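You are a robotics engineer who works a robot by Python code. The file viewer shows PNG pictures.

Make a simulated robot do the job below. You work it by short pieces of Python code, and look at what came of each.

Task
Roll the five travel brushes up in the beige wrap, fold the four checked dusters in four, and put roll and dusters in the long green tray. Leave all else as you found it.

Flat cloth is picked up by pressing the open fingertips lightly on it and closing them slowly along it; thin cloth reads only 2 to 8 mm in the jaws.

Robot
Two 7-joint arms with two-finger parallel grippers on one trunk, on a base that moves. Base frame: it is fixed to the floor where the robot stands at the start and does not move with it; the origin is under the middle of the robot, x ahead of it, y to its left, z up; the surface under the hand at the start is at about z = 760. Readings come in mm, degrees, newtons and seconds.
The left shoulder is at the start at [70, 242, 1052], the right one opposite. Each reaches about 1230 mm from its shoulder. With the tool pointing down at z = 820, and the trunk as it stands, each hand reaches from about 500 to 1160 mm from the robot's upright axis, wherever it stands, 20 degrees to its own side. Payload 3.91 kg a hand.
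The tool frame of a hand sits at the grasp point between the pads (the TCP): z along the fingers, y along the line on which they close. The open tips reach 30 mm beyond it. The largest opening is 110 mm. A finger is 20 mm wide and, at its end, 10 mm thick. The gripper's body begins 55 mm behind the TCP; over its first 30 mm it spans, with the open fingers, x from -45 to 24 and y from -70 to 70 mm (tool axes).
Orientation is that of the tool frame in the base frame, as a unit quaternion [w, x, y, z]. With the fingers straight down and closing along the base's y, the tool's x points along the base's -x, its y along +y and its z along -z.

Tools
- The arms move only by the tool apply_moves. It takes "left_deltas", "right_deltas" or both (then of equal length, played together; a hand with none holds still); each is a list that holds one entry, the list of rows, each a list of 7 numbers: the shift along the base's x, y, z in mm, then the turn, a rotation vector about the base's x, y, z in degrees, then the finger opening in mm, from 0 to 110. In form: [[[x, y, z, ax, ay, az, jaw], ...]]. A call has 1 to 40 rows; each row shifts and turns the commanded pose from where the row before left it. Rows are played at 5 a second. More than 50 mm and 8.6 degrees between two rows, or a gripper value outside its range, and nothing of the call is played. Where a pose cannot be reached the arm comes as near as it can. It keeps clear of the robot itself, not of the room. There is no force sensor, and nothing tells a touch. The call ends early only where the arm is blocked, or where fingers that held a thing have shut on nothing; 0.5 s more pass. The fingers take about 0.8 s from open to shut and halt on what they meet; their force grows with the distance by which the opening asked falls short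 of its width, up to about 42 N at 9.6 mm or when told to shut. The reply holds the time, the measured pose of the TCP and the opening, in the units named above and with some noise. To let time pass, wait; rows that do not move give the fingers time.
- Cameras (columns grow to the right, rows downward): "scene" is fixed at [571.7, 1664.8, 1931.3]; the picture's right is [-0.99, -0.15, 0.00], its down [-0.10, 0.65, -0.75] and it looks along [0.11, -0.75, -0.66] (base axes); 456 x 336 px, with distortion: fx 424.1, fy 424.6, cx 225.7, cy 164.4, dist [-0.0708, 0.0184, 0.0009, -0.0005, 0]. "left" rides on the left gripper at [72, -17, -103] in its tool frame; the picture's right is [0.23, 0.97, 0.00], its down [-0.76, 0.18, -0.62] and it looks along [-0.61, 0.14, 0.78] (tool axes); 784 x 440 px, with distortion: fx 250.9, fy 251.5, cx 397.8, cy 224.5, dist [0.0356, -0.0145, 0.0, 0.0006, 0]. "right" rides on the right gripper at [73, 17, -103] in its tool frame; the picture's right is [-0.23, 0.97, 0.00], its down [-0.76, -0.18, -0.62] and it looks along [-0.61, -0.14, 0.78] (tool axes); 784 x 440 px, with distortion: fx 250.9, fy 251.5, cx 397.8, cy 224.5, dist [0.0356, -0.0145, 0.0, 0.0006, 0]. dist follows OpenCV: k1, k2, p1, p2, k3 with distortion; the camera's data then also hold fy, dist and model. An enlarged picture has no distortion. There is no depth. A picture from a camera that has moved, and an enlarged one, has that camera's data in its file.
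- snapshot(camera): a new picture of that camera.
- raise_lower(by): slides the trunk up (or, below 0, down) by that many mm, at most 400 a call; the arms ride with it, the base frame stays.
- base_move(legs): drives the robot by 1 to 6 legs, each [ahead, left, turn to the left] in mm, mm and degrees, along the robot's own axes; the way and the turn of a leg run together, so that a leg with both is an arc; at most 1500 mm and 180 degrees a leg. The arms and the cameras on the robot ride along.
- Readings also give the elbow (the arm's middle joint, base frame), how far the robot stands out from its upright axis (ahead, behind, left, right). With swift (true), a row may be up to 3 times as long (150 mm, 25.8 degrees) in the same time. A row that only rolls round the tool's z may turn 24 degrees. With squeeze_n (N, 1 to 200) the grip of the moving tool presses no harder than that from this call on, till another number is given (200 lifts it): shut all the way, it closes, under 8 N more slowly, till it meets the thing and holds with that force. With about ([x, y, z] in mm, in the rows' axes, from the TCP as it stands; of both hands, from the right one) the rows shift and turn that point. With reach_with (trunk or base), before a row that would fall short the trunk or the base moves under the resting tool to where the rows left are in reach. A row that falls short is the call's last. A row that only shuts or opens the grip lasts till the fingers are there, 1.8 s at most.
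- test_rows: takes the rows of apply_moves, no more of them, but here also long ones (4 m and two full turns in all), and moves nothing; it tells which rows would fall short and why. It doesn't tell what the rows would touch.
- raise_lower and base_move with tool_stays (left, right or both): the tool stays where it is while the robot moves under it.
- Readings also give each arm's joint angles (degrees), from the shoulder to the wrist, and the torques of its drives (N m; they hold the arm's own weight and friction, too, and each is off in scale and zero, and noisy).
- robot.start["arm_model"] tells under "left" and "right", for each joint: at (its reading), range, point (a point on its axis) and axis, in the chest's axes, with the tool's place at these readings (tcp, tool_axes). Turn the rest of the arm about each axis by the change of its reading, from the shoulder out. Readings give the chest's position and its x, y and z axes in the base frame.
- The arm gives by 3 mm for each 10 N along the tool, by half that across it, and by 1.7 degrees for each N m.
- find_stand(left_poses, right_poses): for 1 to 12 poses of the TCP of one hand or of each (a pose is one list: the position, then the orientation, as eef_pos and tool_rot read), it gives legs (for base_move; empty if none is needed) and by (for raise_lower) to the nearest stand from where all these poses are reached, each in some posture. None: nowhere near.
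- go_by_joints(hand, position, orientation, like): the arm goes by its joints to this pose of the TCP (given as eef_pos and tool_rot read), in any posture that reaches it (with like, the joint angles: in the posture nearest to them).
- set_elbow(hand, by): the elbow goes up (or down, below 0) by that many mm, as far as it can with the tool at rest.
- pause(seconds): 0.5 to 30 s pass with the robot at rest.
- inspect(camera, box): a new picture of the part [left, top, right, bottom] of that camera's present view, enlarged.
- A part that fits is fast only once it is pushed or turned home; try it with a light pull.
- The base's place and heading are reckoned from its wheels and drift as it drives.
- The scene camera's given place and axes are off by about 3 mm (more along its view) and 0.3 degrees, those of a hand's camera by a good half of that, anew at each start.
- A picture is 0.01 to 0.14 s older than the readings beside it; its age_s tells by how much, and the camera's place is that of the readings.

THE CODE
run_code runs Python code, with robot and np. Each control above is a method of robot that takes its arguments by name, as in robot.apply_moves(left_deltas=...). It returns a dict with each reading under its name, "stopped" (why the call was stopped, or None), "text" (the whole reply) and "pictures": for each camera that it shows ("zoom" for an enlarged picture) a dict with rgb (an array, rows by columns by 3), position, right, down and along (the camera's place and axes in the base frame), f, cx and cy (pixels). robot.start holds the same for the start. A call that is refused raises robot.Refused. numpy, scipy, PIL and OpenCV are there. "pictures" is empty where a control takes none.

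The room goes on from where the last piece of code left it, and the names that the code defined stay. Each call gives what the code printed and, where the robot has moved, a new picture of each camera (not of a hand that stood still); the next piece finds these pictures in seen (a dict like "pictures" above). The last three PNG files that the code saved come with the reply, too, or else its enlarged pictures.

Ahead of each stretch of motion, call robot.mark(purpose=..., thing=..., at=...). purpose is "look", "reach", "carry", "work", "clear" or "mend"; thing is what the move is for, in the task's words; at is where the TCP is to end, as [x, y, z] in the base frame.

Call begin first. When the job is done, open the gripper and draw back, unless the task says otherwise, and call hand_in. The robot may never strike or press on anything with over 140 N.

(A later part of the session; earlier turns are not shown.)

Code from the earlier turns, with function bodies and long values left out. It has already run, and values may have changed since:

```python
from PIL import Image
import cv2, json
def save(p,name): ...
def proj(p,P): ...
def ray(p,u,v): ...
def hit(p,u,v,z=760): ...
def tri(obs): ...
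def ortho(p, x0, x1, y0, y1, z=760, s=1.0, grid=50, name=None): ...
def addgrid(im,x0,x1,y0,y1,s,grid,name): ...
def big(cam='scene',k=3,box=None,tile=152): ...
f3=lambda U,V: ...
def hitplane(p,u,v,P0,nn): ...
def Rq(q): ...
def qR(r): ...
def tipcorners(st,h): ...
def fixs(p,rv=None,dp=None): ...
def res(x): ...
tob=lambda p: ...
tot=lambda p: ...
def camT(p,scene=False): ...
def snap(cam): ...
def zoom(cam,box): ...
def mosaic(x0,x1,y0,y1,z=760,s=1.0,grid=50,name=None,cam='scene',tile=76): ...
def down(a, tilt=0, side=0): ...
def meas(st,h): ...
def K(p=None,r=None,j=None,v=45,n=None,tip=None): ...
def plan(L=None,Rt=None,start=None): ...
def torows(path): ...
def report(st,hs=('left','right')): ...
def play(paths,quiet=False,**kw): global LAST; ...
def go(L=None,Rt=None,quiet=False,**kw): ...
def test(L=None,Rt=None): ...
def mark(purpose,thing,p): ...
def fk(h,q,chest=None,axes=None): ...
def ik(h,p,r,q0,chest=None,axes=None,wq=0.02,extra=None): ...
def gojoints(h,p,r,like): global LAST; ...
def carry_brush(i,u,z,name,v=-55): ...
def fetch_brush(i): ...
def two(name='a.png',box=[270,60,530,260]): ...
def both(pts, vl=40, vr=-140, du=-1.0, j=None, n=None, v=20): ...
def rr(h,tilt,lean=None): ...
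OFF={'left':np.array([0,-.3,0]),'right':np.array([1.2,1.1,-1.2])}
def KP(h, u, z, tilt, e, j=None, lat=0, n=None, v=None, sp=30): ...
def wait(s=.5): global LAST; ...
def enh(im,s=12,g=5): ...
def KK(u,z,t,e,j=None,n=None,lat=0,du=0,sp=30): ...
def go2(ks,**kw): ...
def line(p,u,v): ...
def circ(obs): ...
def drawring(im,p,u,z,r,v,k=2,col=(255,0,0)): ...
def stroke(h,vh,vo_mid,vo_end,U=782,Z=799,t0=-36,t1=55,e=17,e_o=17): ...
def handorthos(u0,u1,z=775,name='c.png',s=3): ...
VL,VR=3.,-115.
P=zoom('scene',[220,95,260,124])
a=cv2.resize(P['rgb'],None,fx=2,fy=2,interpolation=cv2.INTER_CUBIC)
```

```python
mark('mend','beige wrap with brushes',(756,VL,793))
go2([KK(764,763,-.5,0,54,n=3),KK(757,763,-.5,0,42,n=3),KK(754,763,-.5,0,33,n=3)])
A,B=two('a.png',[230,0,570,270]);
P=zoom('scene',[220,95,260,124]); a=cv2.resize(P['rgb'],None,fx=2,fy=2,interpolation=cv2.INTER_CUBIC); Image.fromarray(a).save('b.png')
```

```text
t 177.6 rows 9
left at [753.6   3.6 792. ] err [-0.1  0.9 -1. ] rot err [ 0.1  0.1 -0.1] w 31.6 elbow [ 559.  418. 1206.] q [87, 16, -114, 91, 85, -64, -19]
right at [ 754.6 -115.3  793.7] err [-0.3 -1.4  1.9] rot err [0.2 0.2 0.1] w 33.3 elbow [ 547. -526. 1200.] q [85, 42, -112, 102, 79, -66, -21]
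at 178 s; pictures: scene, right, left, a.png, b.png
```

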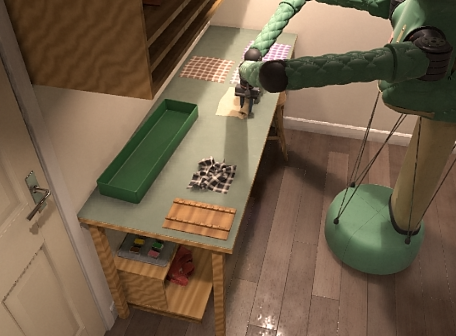

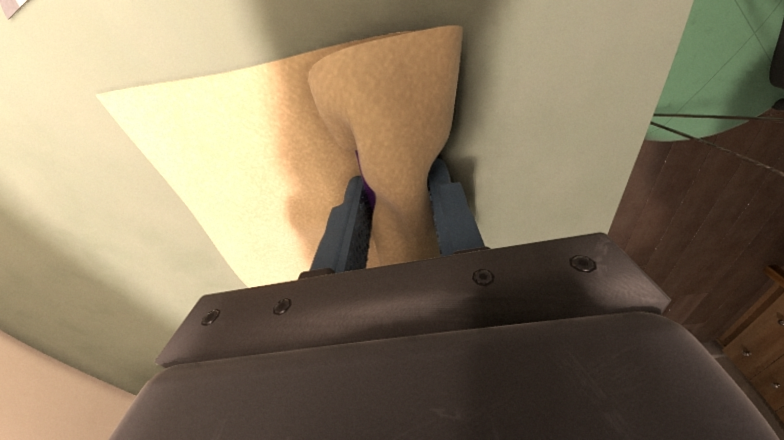

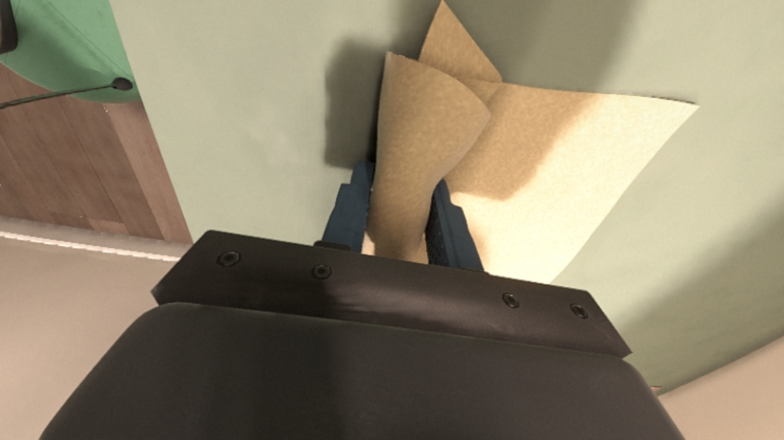

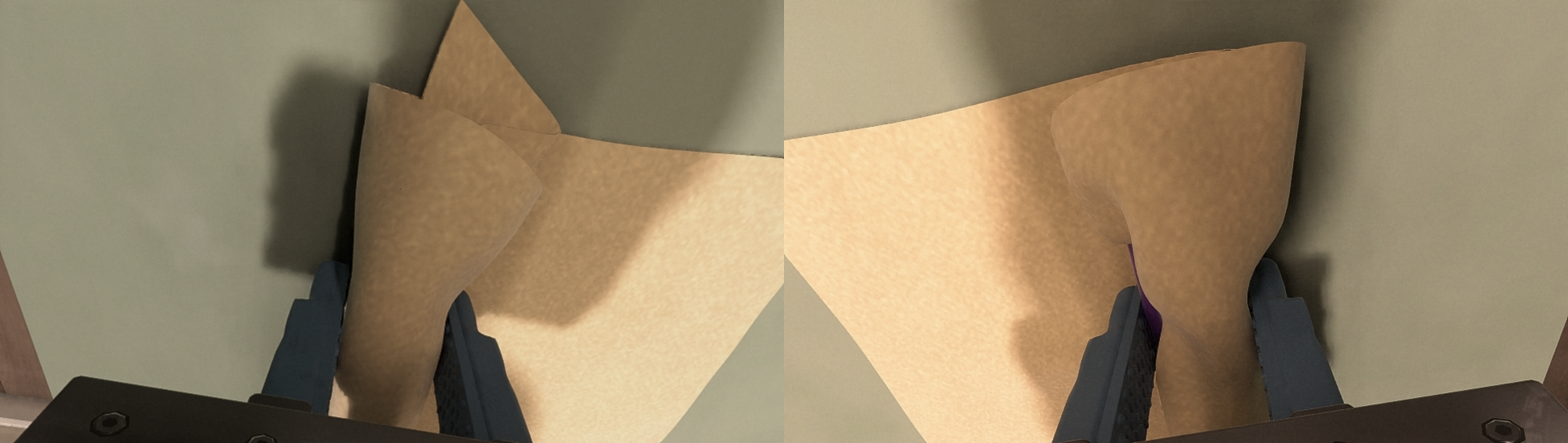

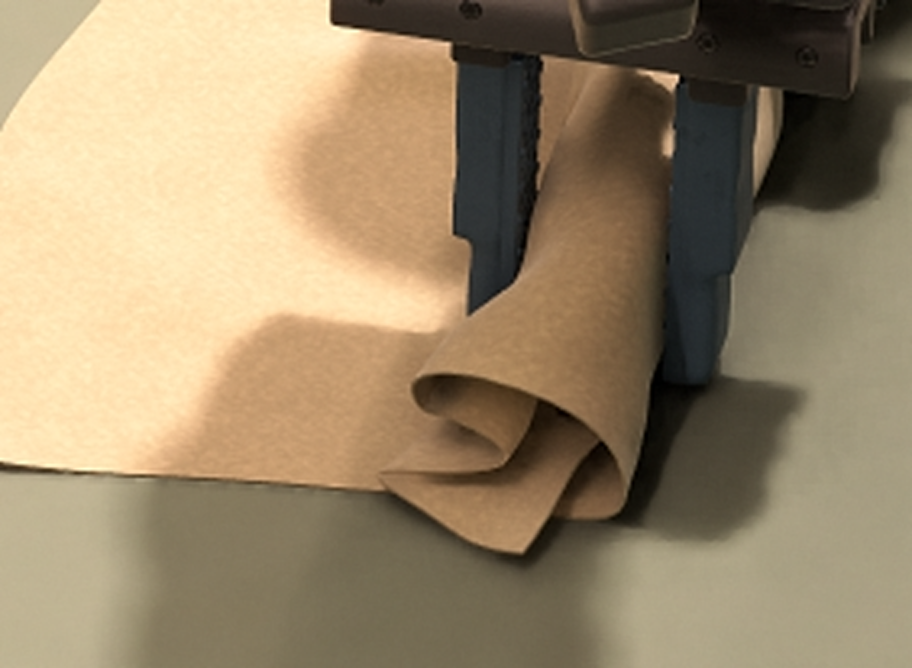

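```python
p=zoom('right',[300,120,440,240]); save(p,'a.png')
p=zoom('left',[380,130,520,270]); save(p,'b.png')
P=zoom('scene',[215,75,265,112]); a=cv2.resize(P['rgb'],None,fx=2,fy=2,interpolation=cv2.INTER_CUBIC); Image.fromarray(a).save('c.png')
```

```text
at 178 s; pictures: a.png, b.png, c.png
```

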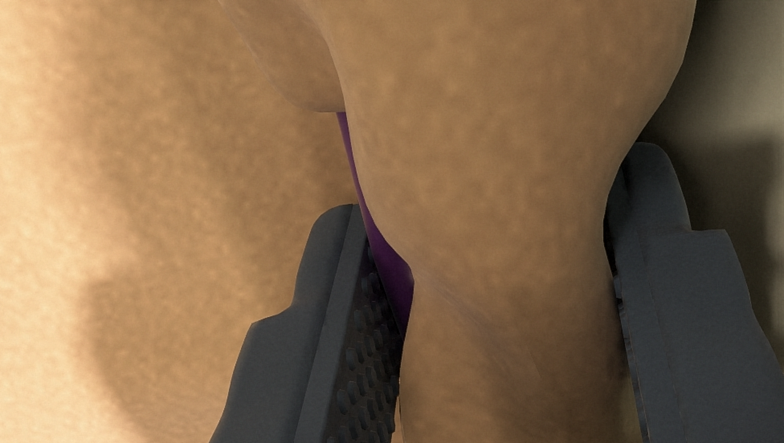

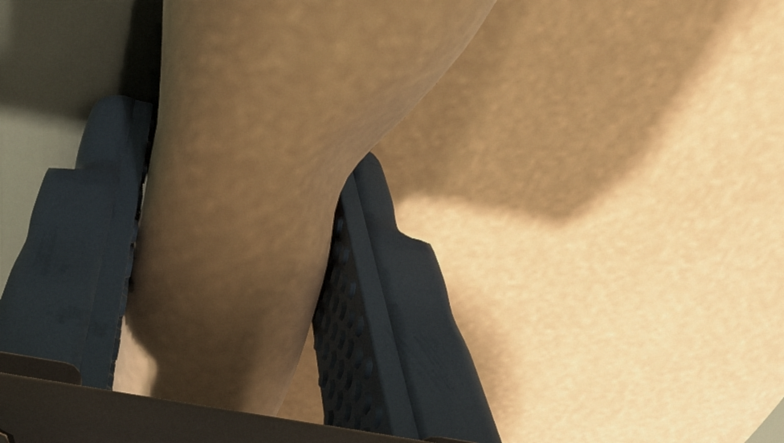

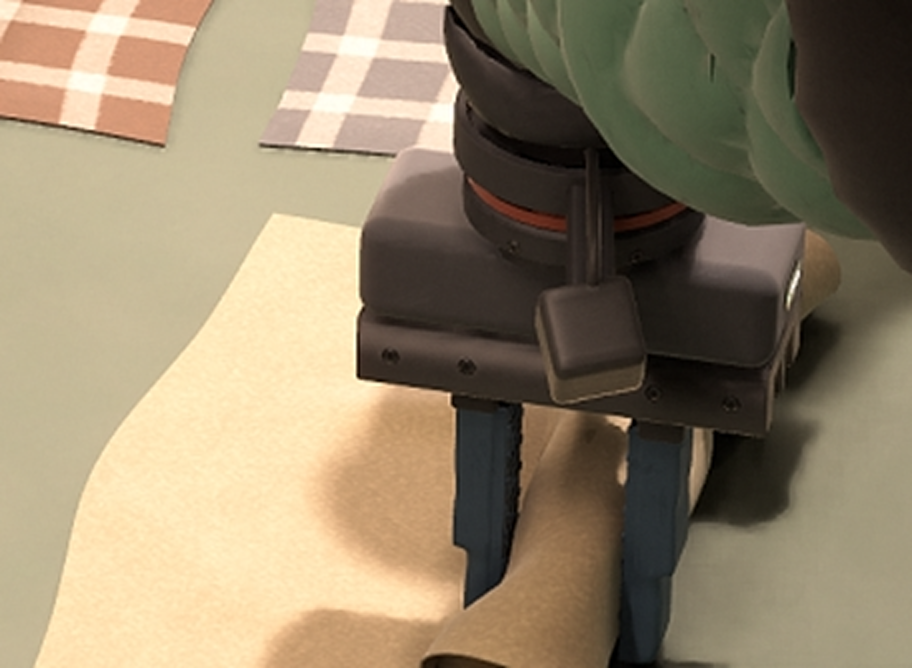

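```python
mark('clear','beige wrap with brushes',(870,30,830))
go([KP('left',754,763,-.5,0,50,n=2),KP('left',756,800,0,0,50,n=2),KP('left',800,815,0,0,44,v=15),KP('left',865,805,0,0,38,v=30)],
   [KP('right',754,763,-.5,0,50,n=2),KP('right',756,800,0,0,50,n=2),KP('right',800,815,0,0,44,v=-125),KP('right',872,805,0,0,38,v=-135)])
a=zoom('left',[170,20,450,280]); b=zoom('right',[340,20,620,280]); Image.fromarray(np.hstack([a['rgb'],b['rgb']])).save('a.png')
P=zoom('scene',[220,85,270,122]); a=cv2.resize(P['rgb'],None,fx=2,fy=2,interpolation=cv2.INTER_CUBIC); Image.fromarray(a).save('b.png')
handorthos(700,940,z=765)
```

```text
t 185.6 rows 9
left at [864.8  30.6 833.8] err [-0.2  0.9 -1.2] rot err [ 0.2  0.2 -0.2] w 37.7 elbow [ 566.  399. 1217.] q [88, 14, -111, 77, 92, -68, -33]
right at [ 872.8 -135.3  835.1] err [-0.4 -1.4  1.3] rot err [0.3 0.2 0.2] w 38.4 elbow [ 565. -497. 1217.] q [87, 38, -109, 87, 88, -68, -35]
at 186 s; pictures: scene, right, left, a.png, b.png, c.png
```

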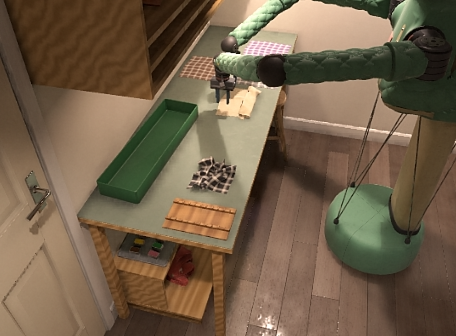

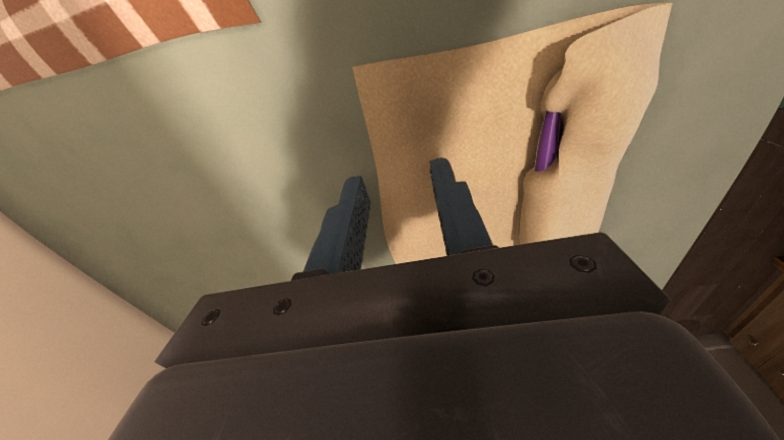

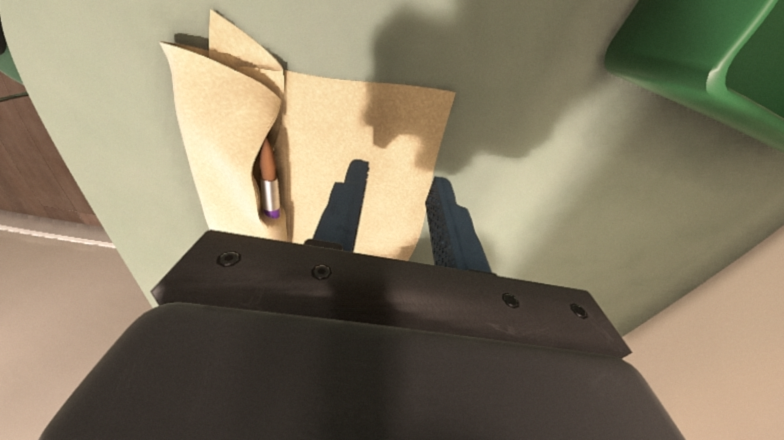

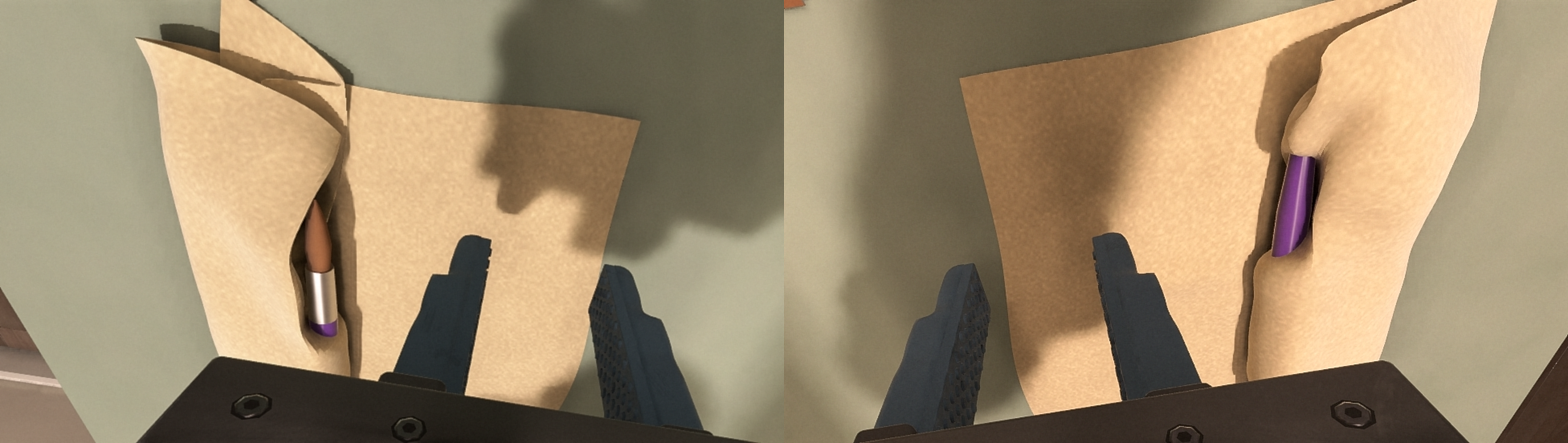

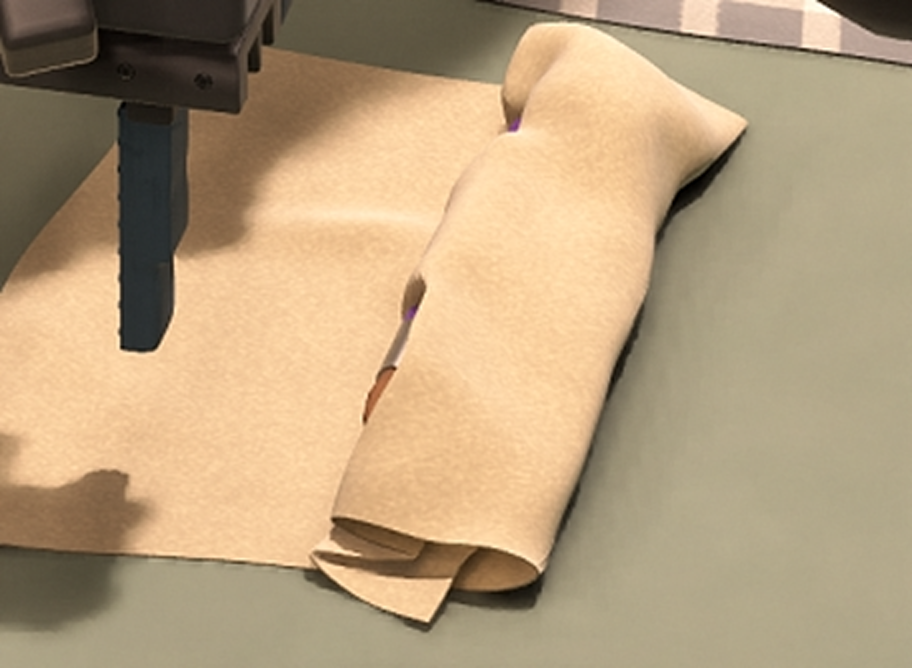

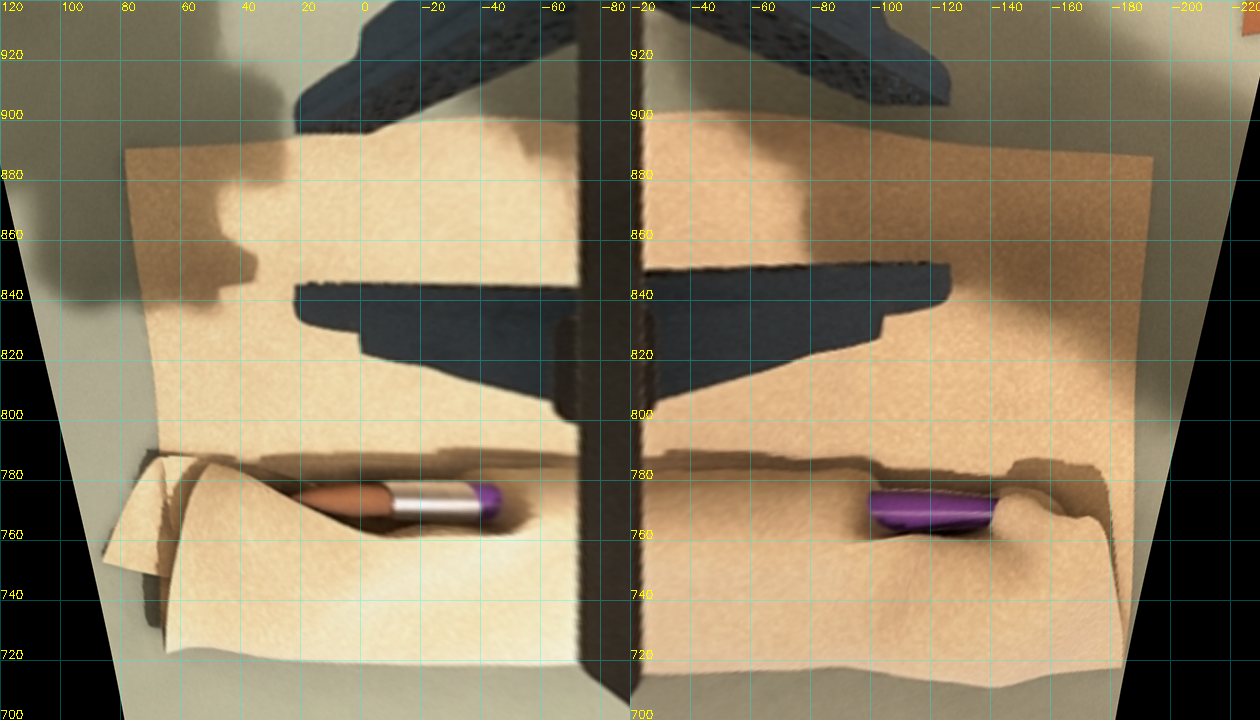

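```python
a=zoom('left',[200,90,340,240]); save(a,'a.png')
P=zoom('scene',[228,92,256,118]); im=cv2.resize(P['rgb'],None,fx=2,fy=2,interpolation=cv2.INTER_CUBIC); Image.fromarray(im).save('b.png')
b=zoom('right',[490,60,620,200]); save(b,'c.png')
```

```text
at 186 s; pictures: a.png, b.png, c.png
```

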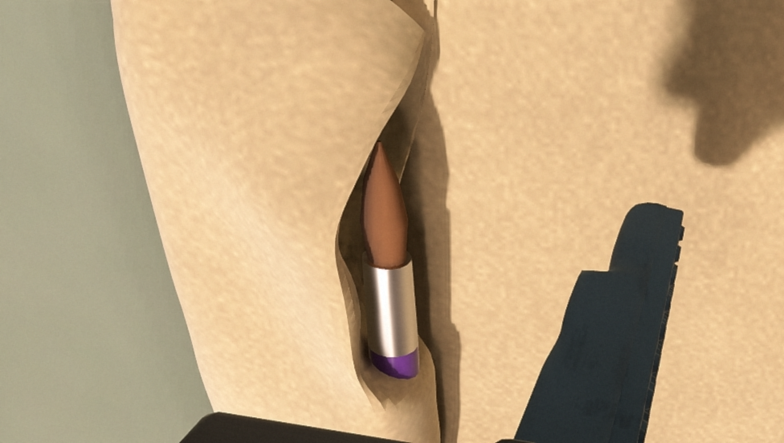

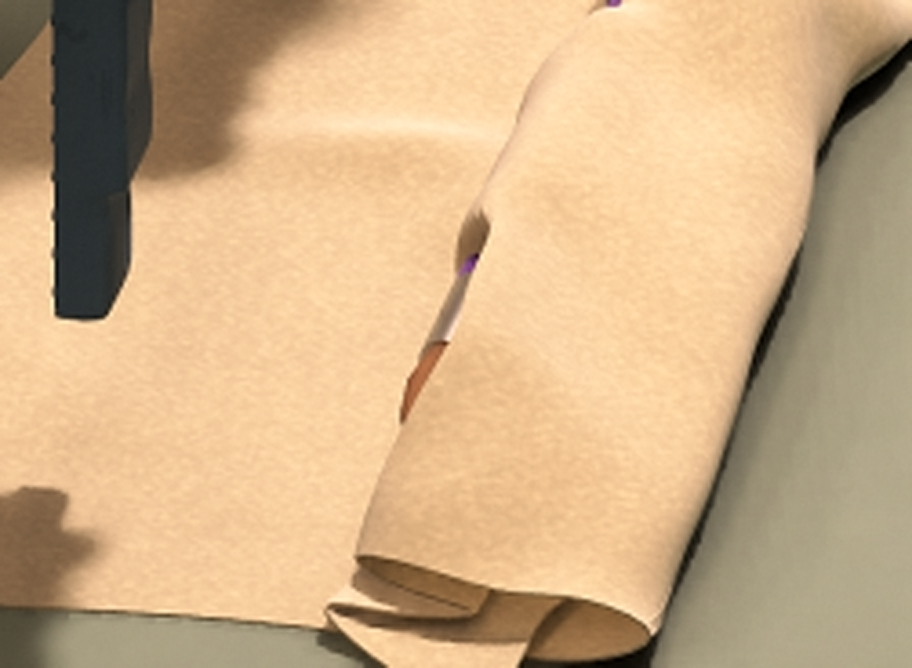

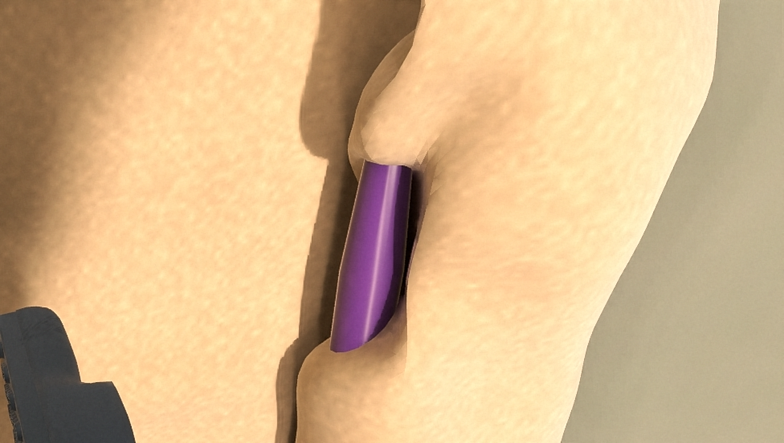

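```python
VL,VR=45.,-150.
mark('mend','beige wrap',(865,VL,789))
go2([KK(865,785,0,0,38,du=-2,n=1.5),KK(865,759,0,0,38,du=-2,n=3)],quiet=True)
go2([KK(868,759,0,0,0,du=-2,n=8)])
A,B=two('a.png',[200,0,570,270]);
```

```text
t 191.6 rows 8
left at [867.7  45.7 790.6] err [-0.3  1.   1.6] rot err [-0.2 -0.   0.1] w 1.7 elbow [ 564.  400. 1190.] q [85, 14, -112, 74, 91, -66, -35]
right at [ 865.8 -149.5  791.5] err [-1.4 -0.6  3.7] rot err [0.2 0.  0.2] w 1.7 elbow [ 561. -500. 1192.] q [84, 38, -109, 86, 86, -66, -35]
at 192 s; pictures: scene, right, left, a.png
```

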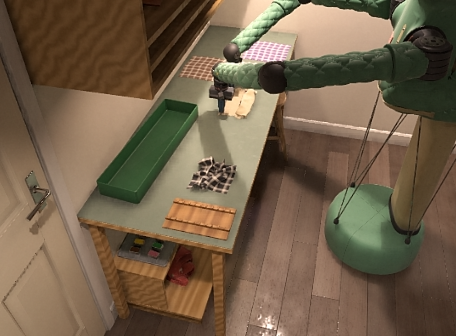

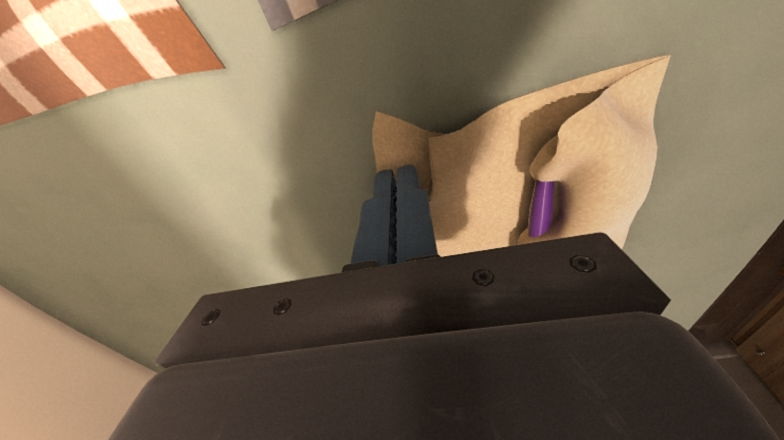

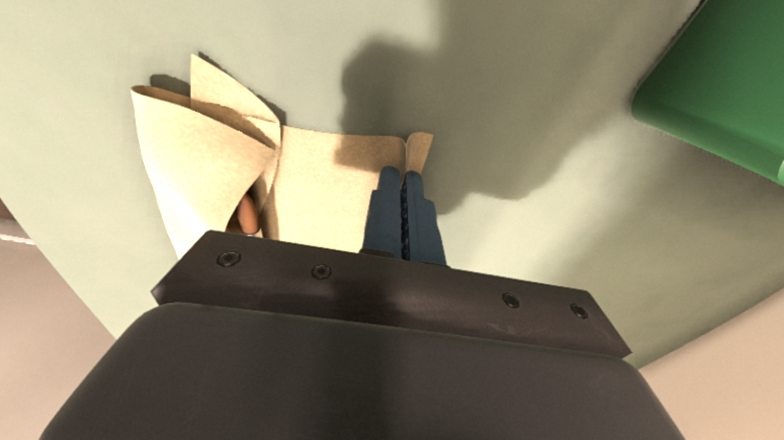

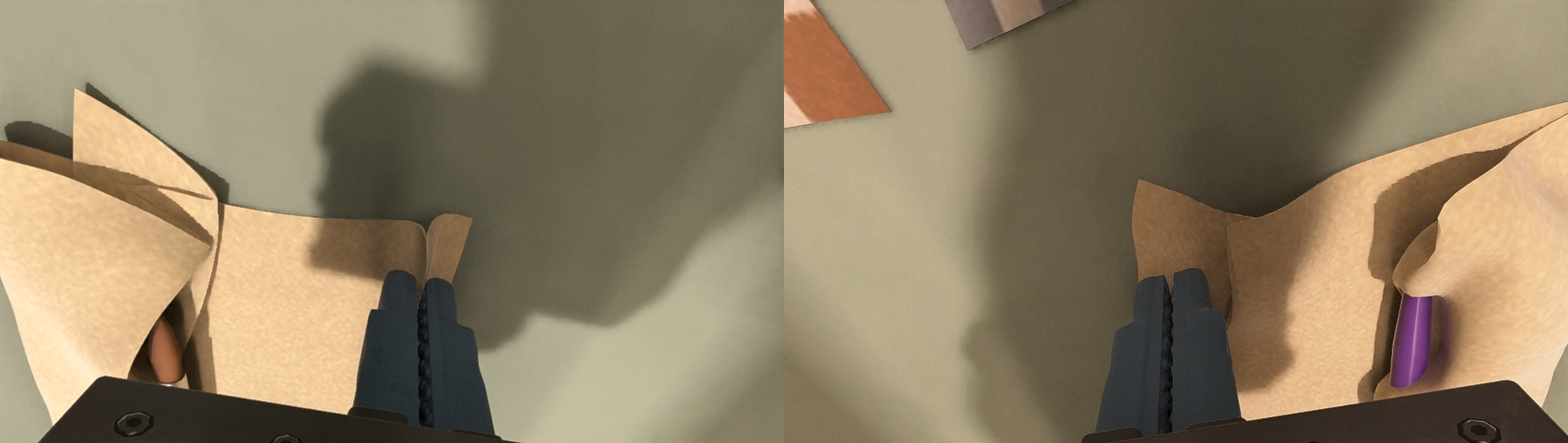

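```python
mark('mend','beige wrap',(860,VL,915))
go2([KK(900,770,0,0,du=-2),KK(985,775,0,0,du=-2),KK(965,812,0,0,du=-2,sp=20),KK(915,838,0,0,du=-2,sp=20),KK(860,890,0,0,du=-2,sp=15)])
A,B=two('a.png',[200,0,570,270]);
P=zoom('scene',[195,75,265,126]); a=cv2.resize(P['rgb'],None,fx=2,fy=2,interpolation=cv2.INTER_CUBIC); Image.fromarray(a).save('b.png')
```

```text
t 194.9 rows 14
left at [859.2  45.7 919.2] err [-0.8  1.  -0.8] rot err [0.  0.  0.1] w 1.7 elbow [ 558.  428. 1267.] q [93, 18, -109, 82, 95, -72, -32]
right at [ 858.5 -149.7  920.2] err [-0.7 -0.8  1.4] rot err [-0.   0.2  0.2] w 1.7 elbow [ 549. -528. 1258.] q [92, 42, -107, 93, 90, -74, -34]
at 195 s; pictures: scene, right, left, a.png, b.png
```

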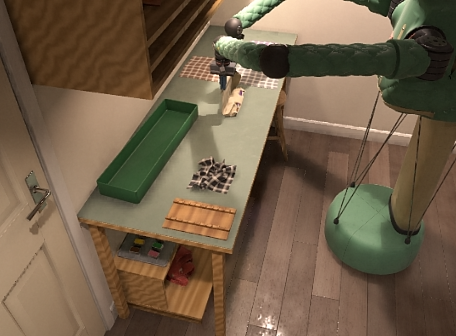

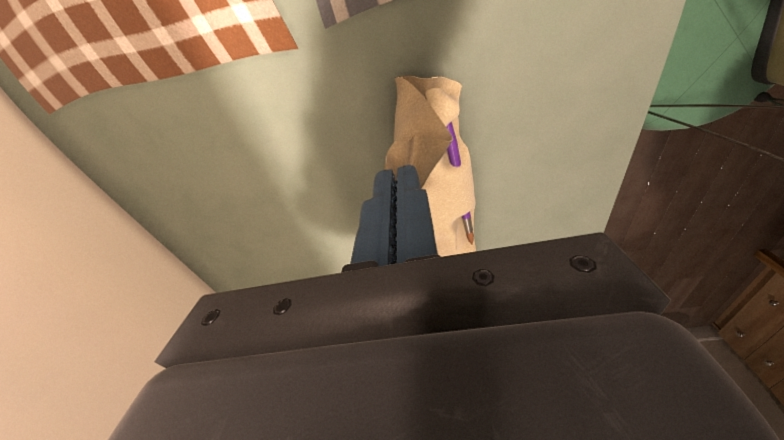

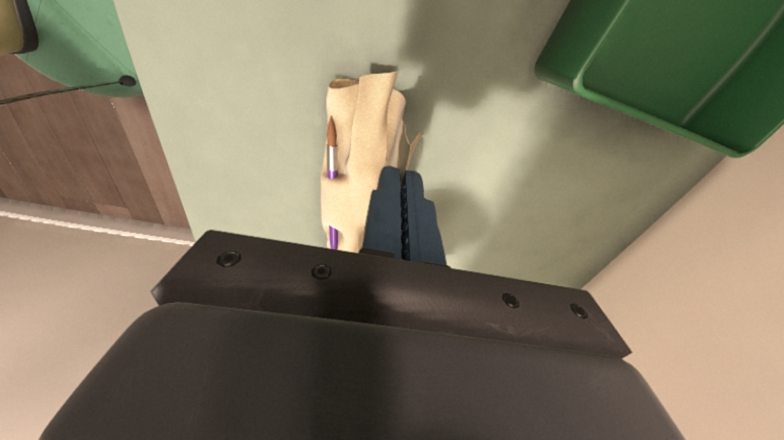

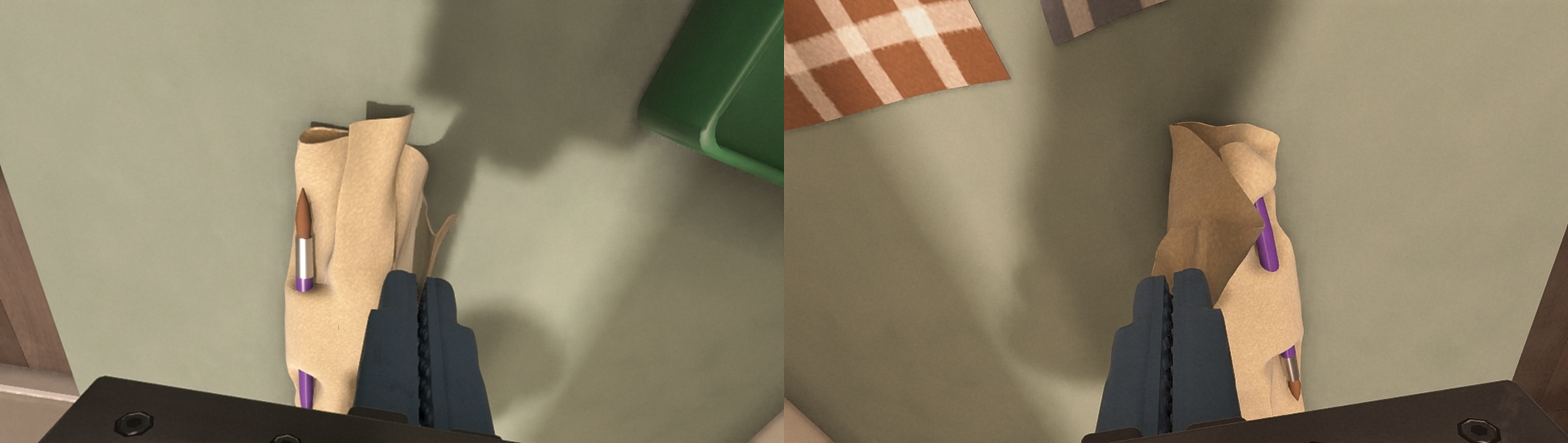

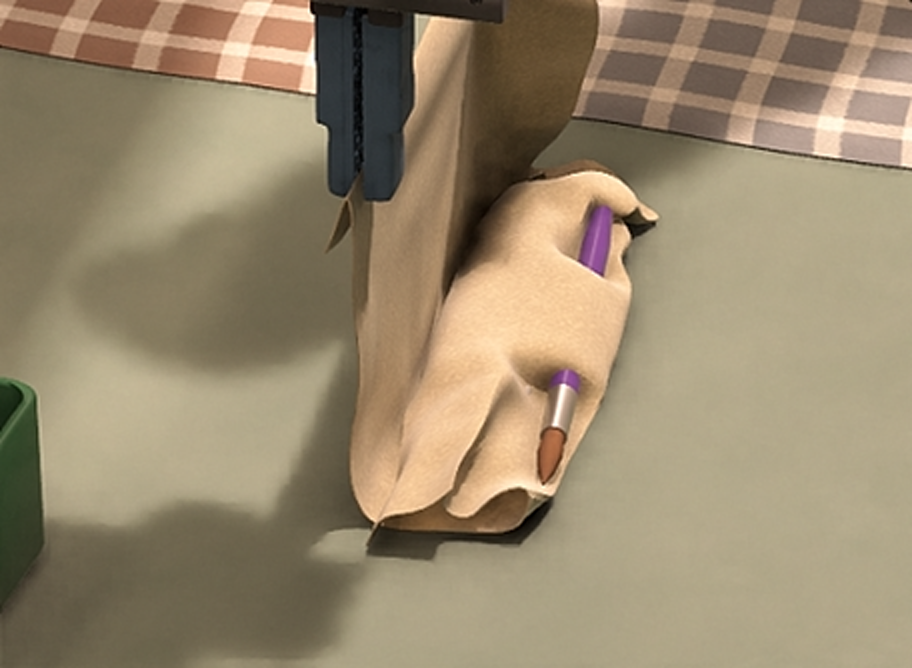

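```python
mark('mend','beige wrap',(800,VL,975))
go2([KK(805,945,0,0,du=-2,sp=13)])
A,B=two('a.png',[200,0,570,270]);
P=zoom('scene',[205,75,275,126]); a=cv2.resize(P['rgb'],None,fx=2,fy=2,interpolation=cv2.INTER_CUBIC); Image.fromarray(a).save('b.png')
```

```text
t 197.2 rows 6
left at [804.8  46.  974.2] err [-0.2  1.3 -0.8] rot err [0.  0.  0.1] w 1.7 elbow [ 543.  462. 1302.] q [96, 22, -108, 92, 95, -74, -26]
right at [ 803.6 -149.7  975.3] err [-0.6 -0.8  1.5] rot err [-0.   0.2  0.1] w 1.7 elbow [ 526. -559. 1286.] q [96, 46, -106, 103, 91, -77, -28]
at 198 s; pictures: scene, right, left, a.png, b.png
```

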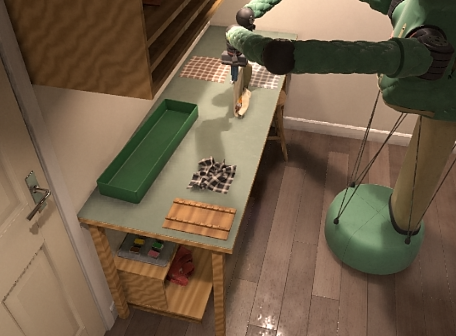

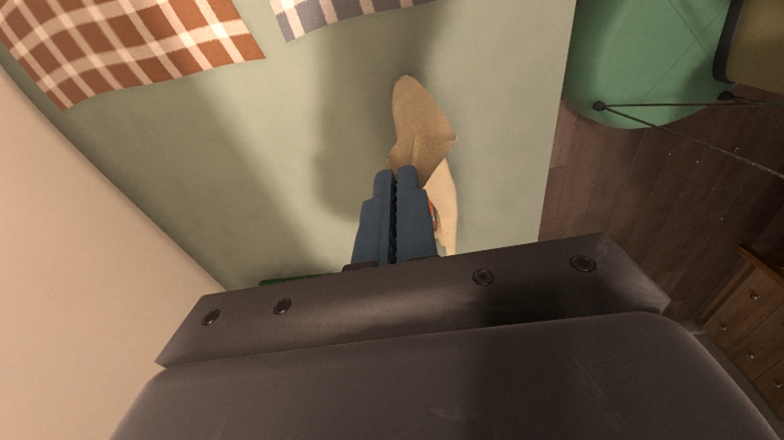

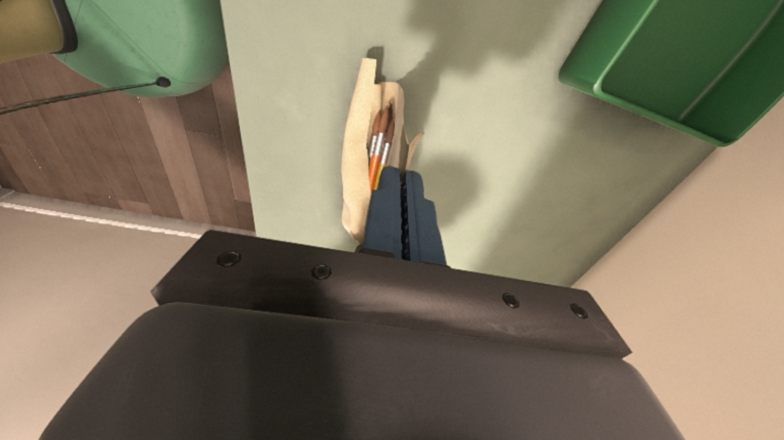

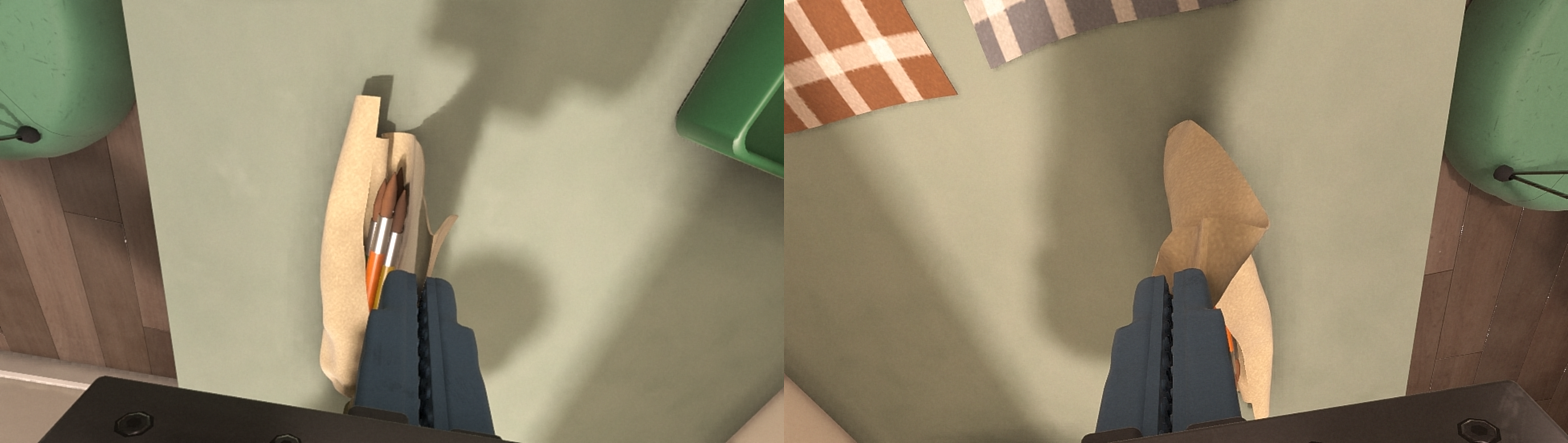

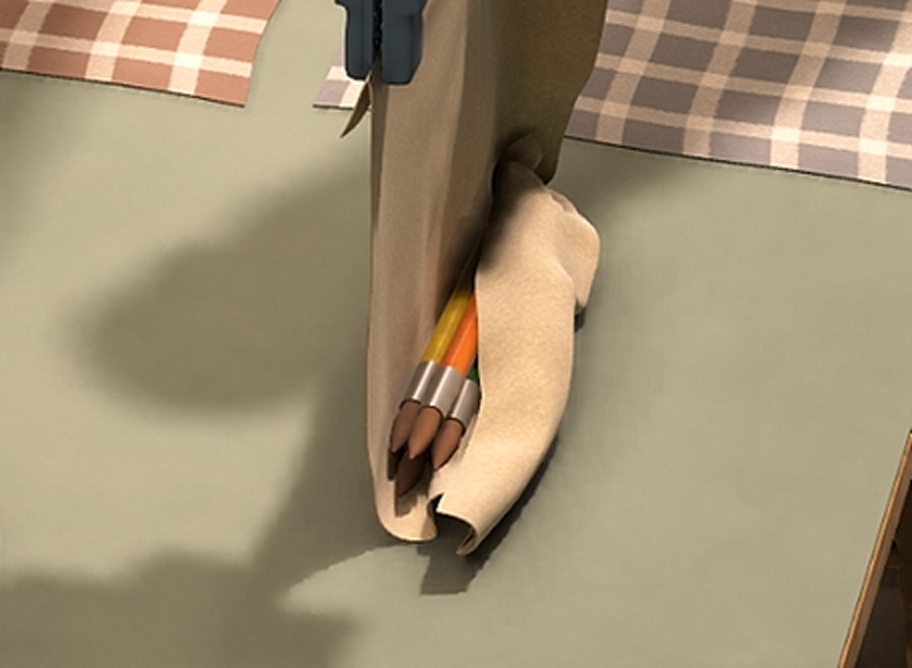

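```python
mark('mend','beige wrap',(1000,VL,800))
go2([KK(870,932,0,0,du=-2,sp=25),KK(945,870,0,0,du=-2,sp=25),KK(988,795,0,0,du=-2,sp=25),KK(998,768,0,0,du=-2,sp=20)],quiet=True)
go2([KK(1000,768,0,0,24,du=-2,n=2),KK(1005,795,0,0,24,du=-2,n=2)],quiet=True)
go([KP('left',920,840,0,0,24,v=10),KP('left',830,850,0,0,24,v=-10)],[KP('right',920,840,0,0,24,v=-160),KP('right',800,850,0,0,24,v=-170)])
P=zoom('scene',[205,75,275,126]); a=cv2.resize(P['rgb'],None,fx=2,fy=2,interpolation=cv2.INTER_CUBIC); Image.fromarray(a).save('b.png')
handorthos(700,940,z=765)
```

```text
t 204.5 rows 8
left at [829.5  -9.6 879.4] err [-0.5  0.7 -0.6] rot err [-0.   0.2 -0. ] w 23.8 elbow [ 570.  393. 1246.] q [90, 14, -110, 82, 93, -70, -27]
right at [ 800.1 -169.5  880.7] err [-1.1 -0.6  1.9] rot err [0.2 0.1 0.2] w 23.5 elbow [ 525. -561. 1245.] q [90, 46, -110, 101, 86, -71, -29]
at 204 s; pictures: scene, right, left, b.png, c.png
```

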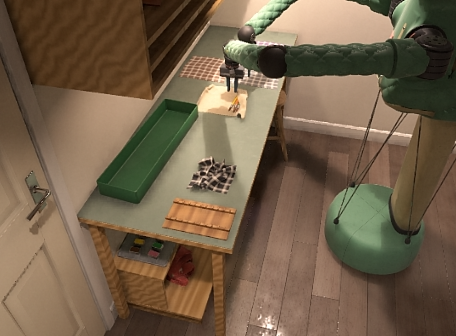

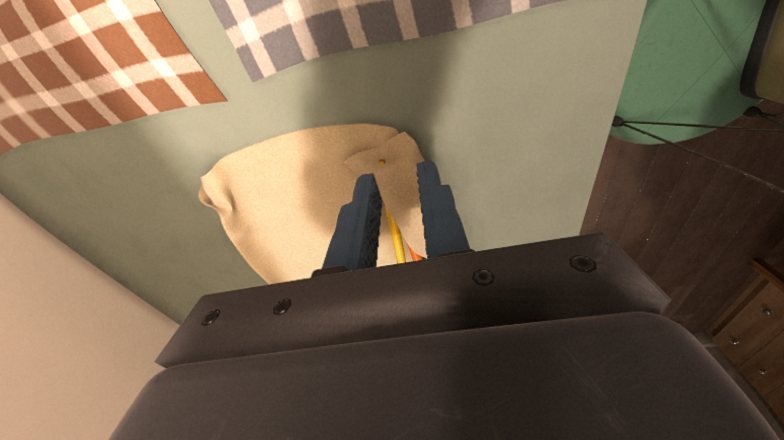

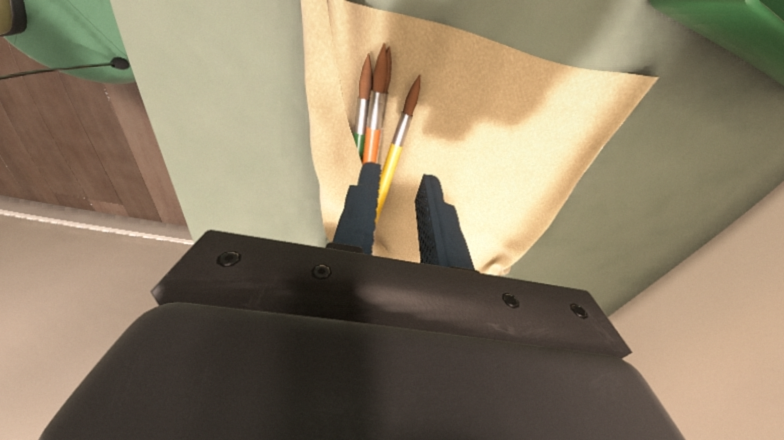

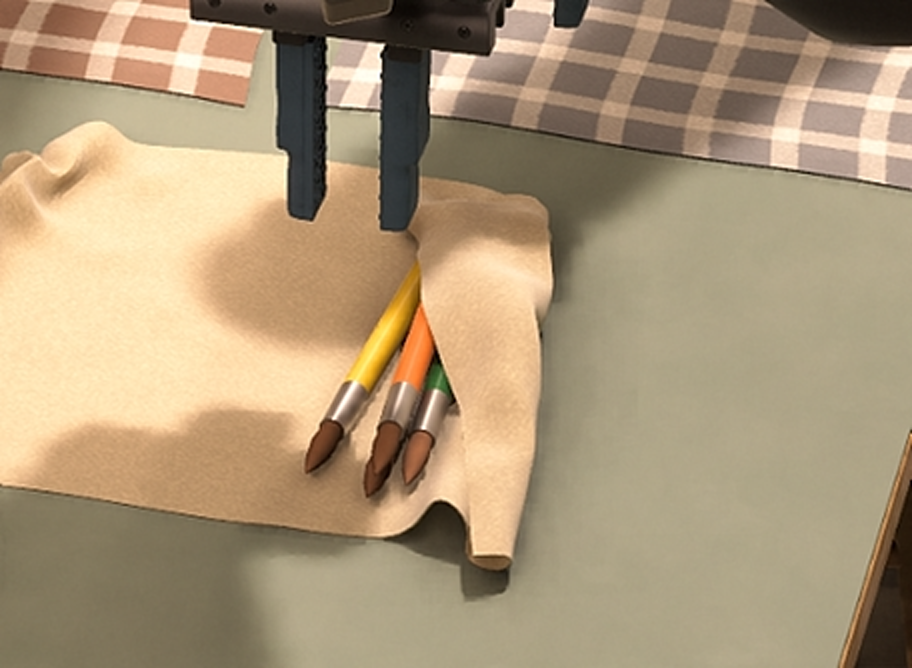

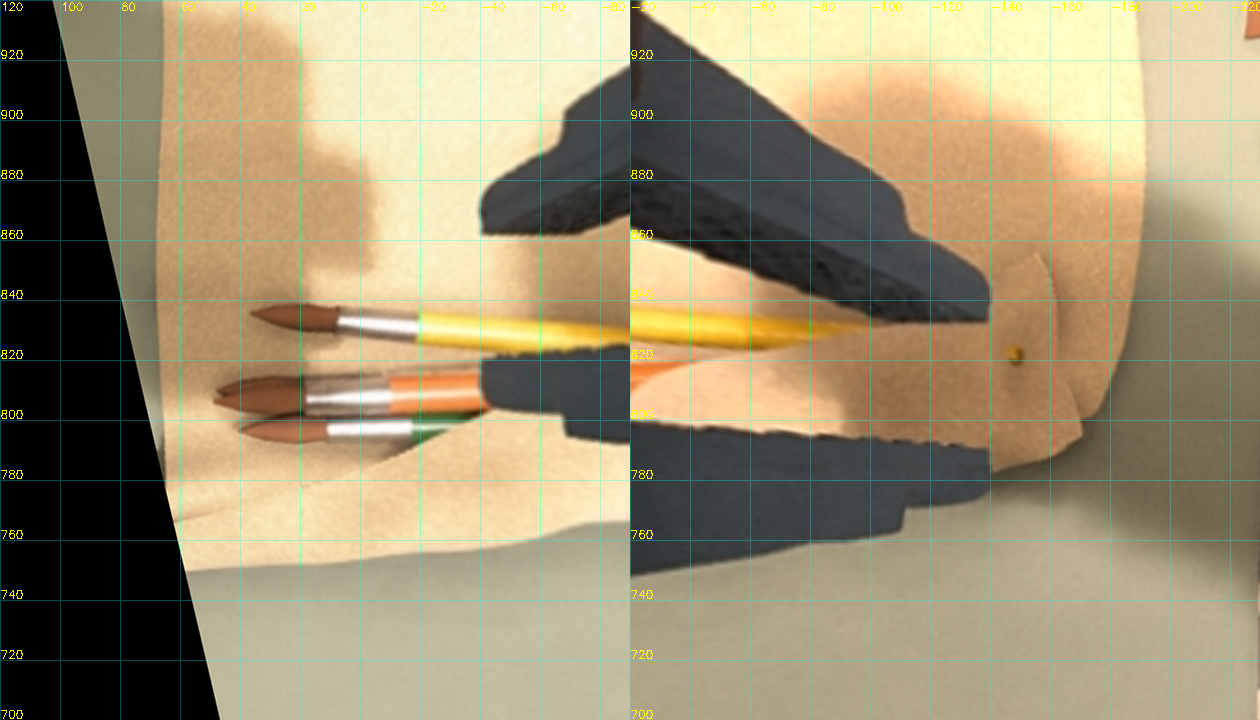

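```python
a=zoom('right',[310,110,450,220]); save(a,'a.png')
b=zoom('right',[170,140,310,240]); save(b,'b.png')
mosaic(700,1080,-260,120,z=762,s=2.6,grid=20,name='c.png');
```

```text
at 204 s; pictures: a.png, b.png, c.png
```

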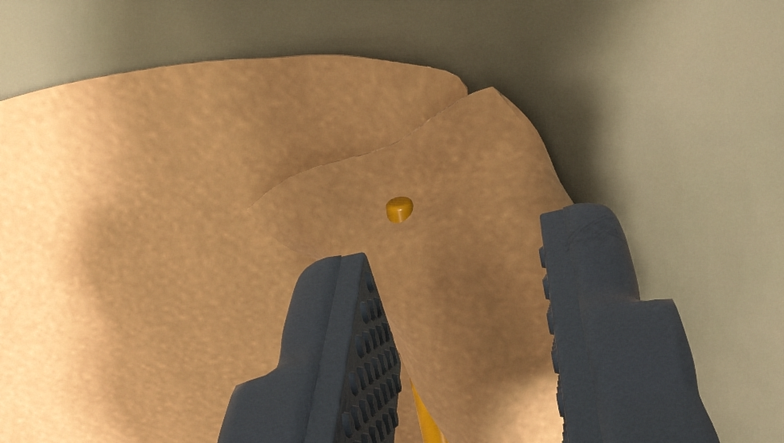

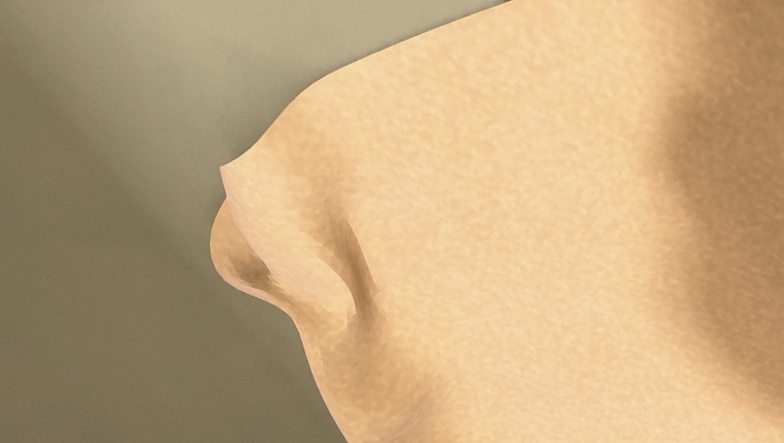

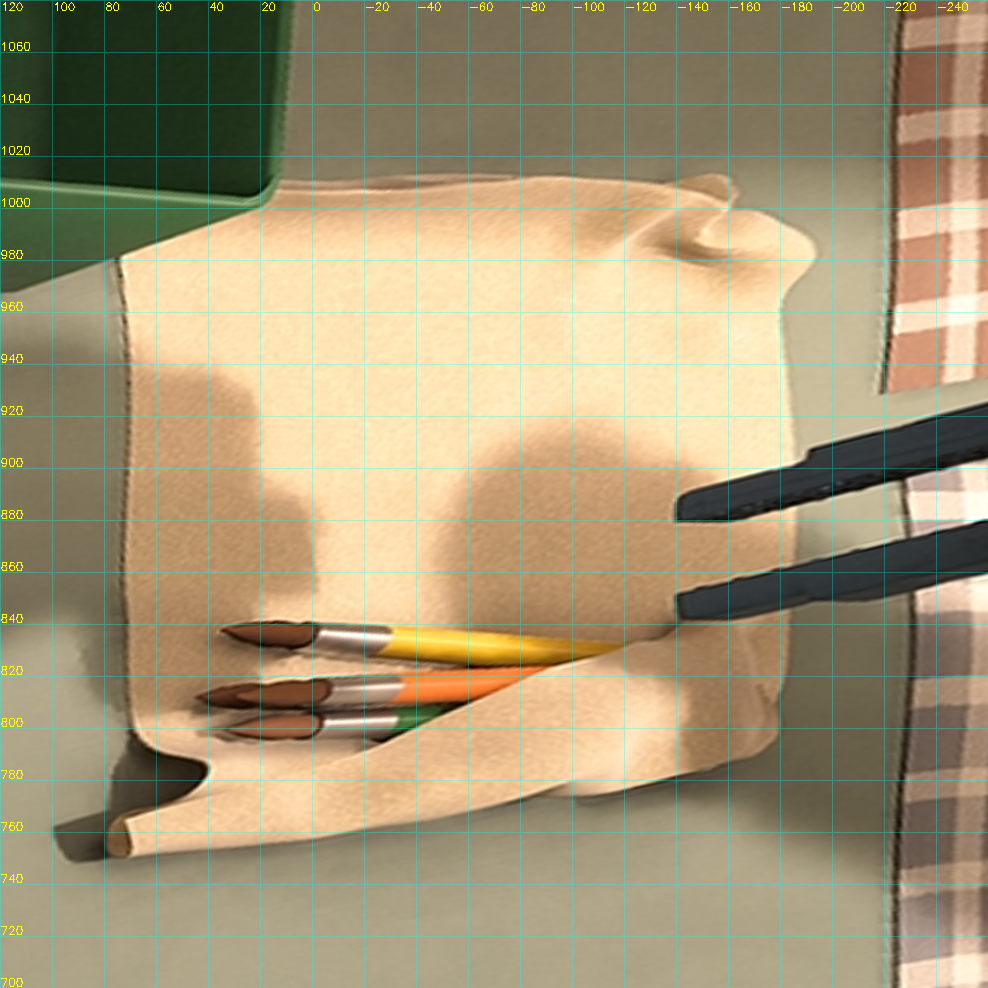

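```python
def tipK(h,u,v,z,yaw=0,j=None,n=None,sp=35,tilt=0,side=0):
    r=down((90 if h=='left' else -90)+yaw,tilt,side)
    return K(tip=np.array([u,v,z])+OFF[h],r=r,j=j,n=n,v=sp)
OFF={'left':np.array([.2,-.7,.6]),'right':np.array([.9,.8,-1.4])}
mark('mend','yellow travel brush',(834,-8,793))
go([tipK('left',834.5,-8,795,-4,18,n=3),tipK('left',834.5,-8,763.3,-4,18,n=3)],[tipK('right',841,-155,795,0,0),tipK('right',841,-155,761.5,0,0)])
go([K(j=7,n=1)])
go([tipK('left',836.5,17,765,-4,n=4)])
a=zoom('right',[270,90,520,240]); save(a,'a.png')
handorthos(700,940,z=765)
```

```text
t 206.2 rows 6
left at [834.3  -8.2 793.1] err [-0.4  0.5 -0.8] rot err [0.2 0.2 0.1] w 19.7 elbow [ 570.  375. 1193.] q [85, 12, -112, 77, 89, -66, -33]
right at [ 841.  -154.6  791.9] err [-0.9 -0.4  1.8] rot err [0.2 0.1 0.1] w 0.0 elbow [ 552. -516. 1197.] q [84, 40, -110, 90, 84, -66, -33]
t 206.9 rows 1
left at [833.8  -7.4 792.4] err [-0.9  1.3 -1.5] rot err [0.2 0.4 0.1] w 10.9 elbow [ 570.  375. 1192.] q [85, 12, -112, 77, 89, -66, -33]
t 208.0 rows 4
left at [836.3  17.3 794.6] err [-0.4  1.  -1. ] rot err [0.2 0.2 0.2] w 10.9 elbow [ 564.  396. 1193.] q [85, 14, -112, 78, 89, -67, -34]
at 208 s; pictures: scene, right, left, a.png, c.png
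```

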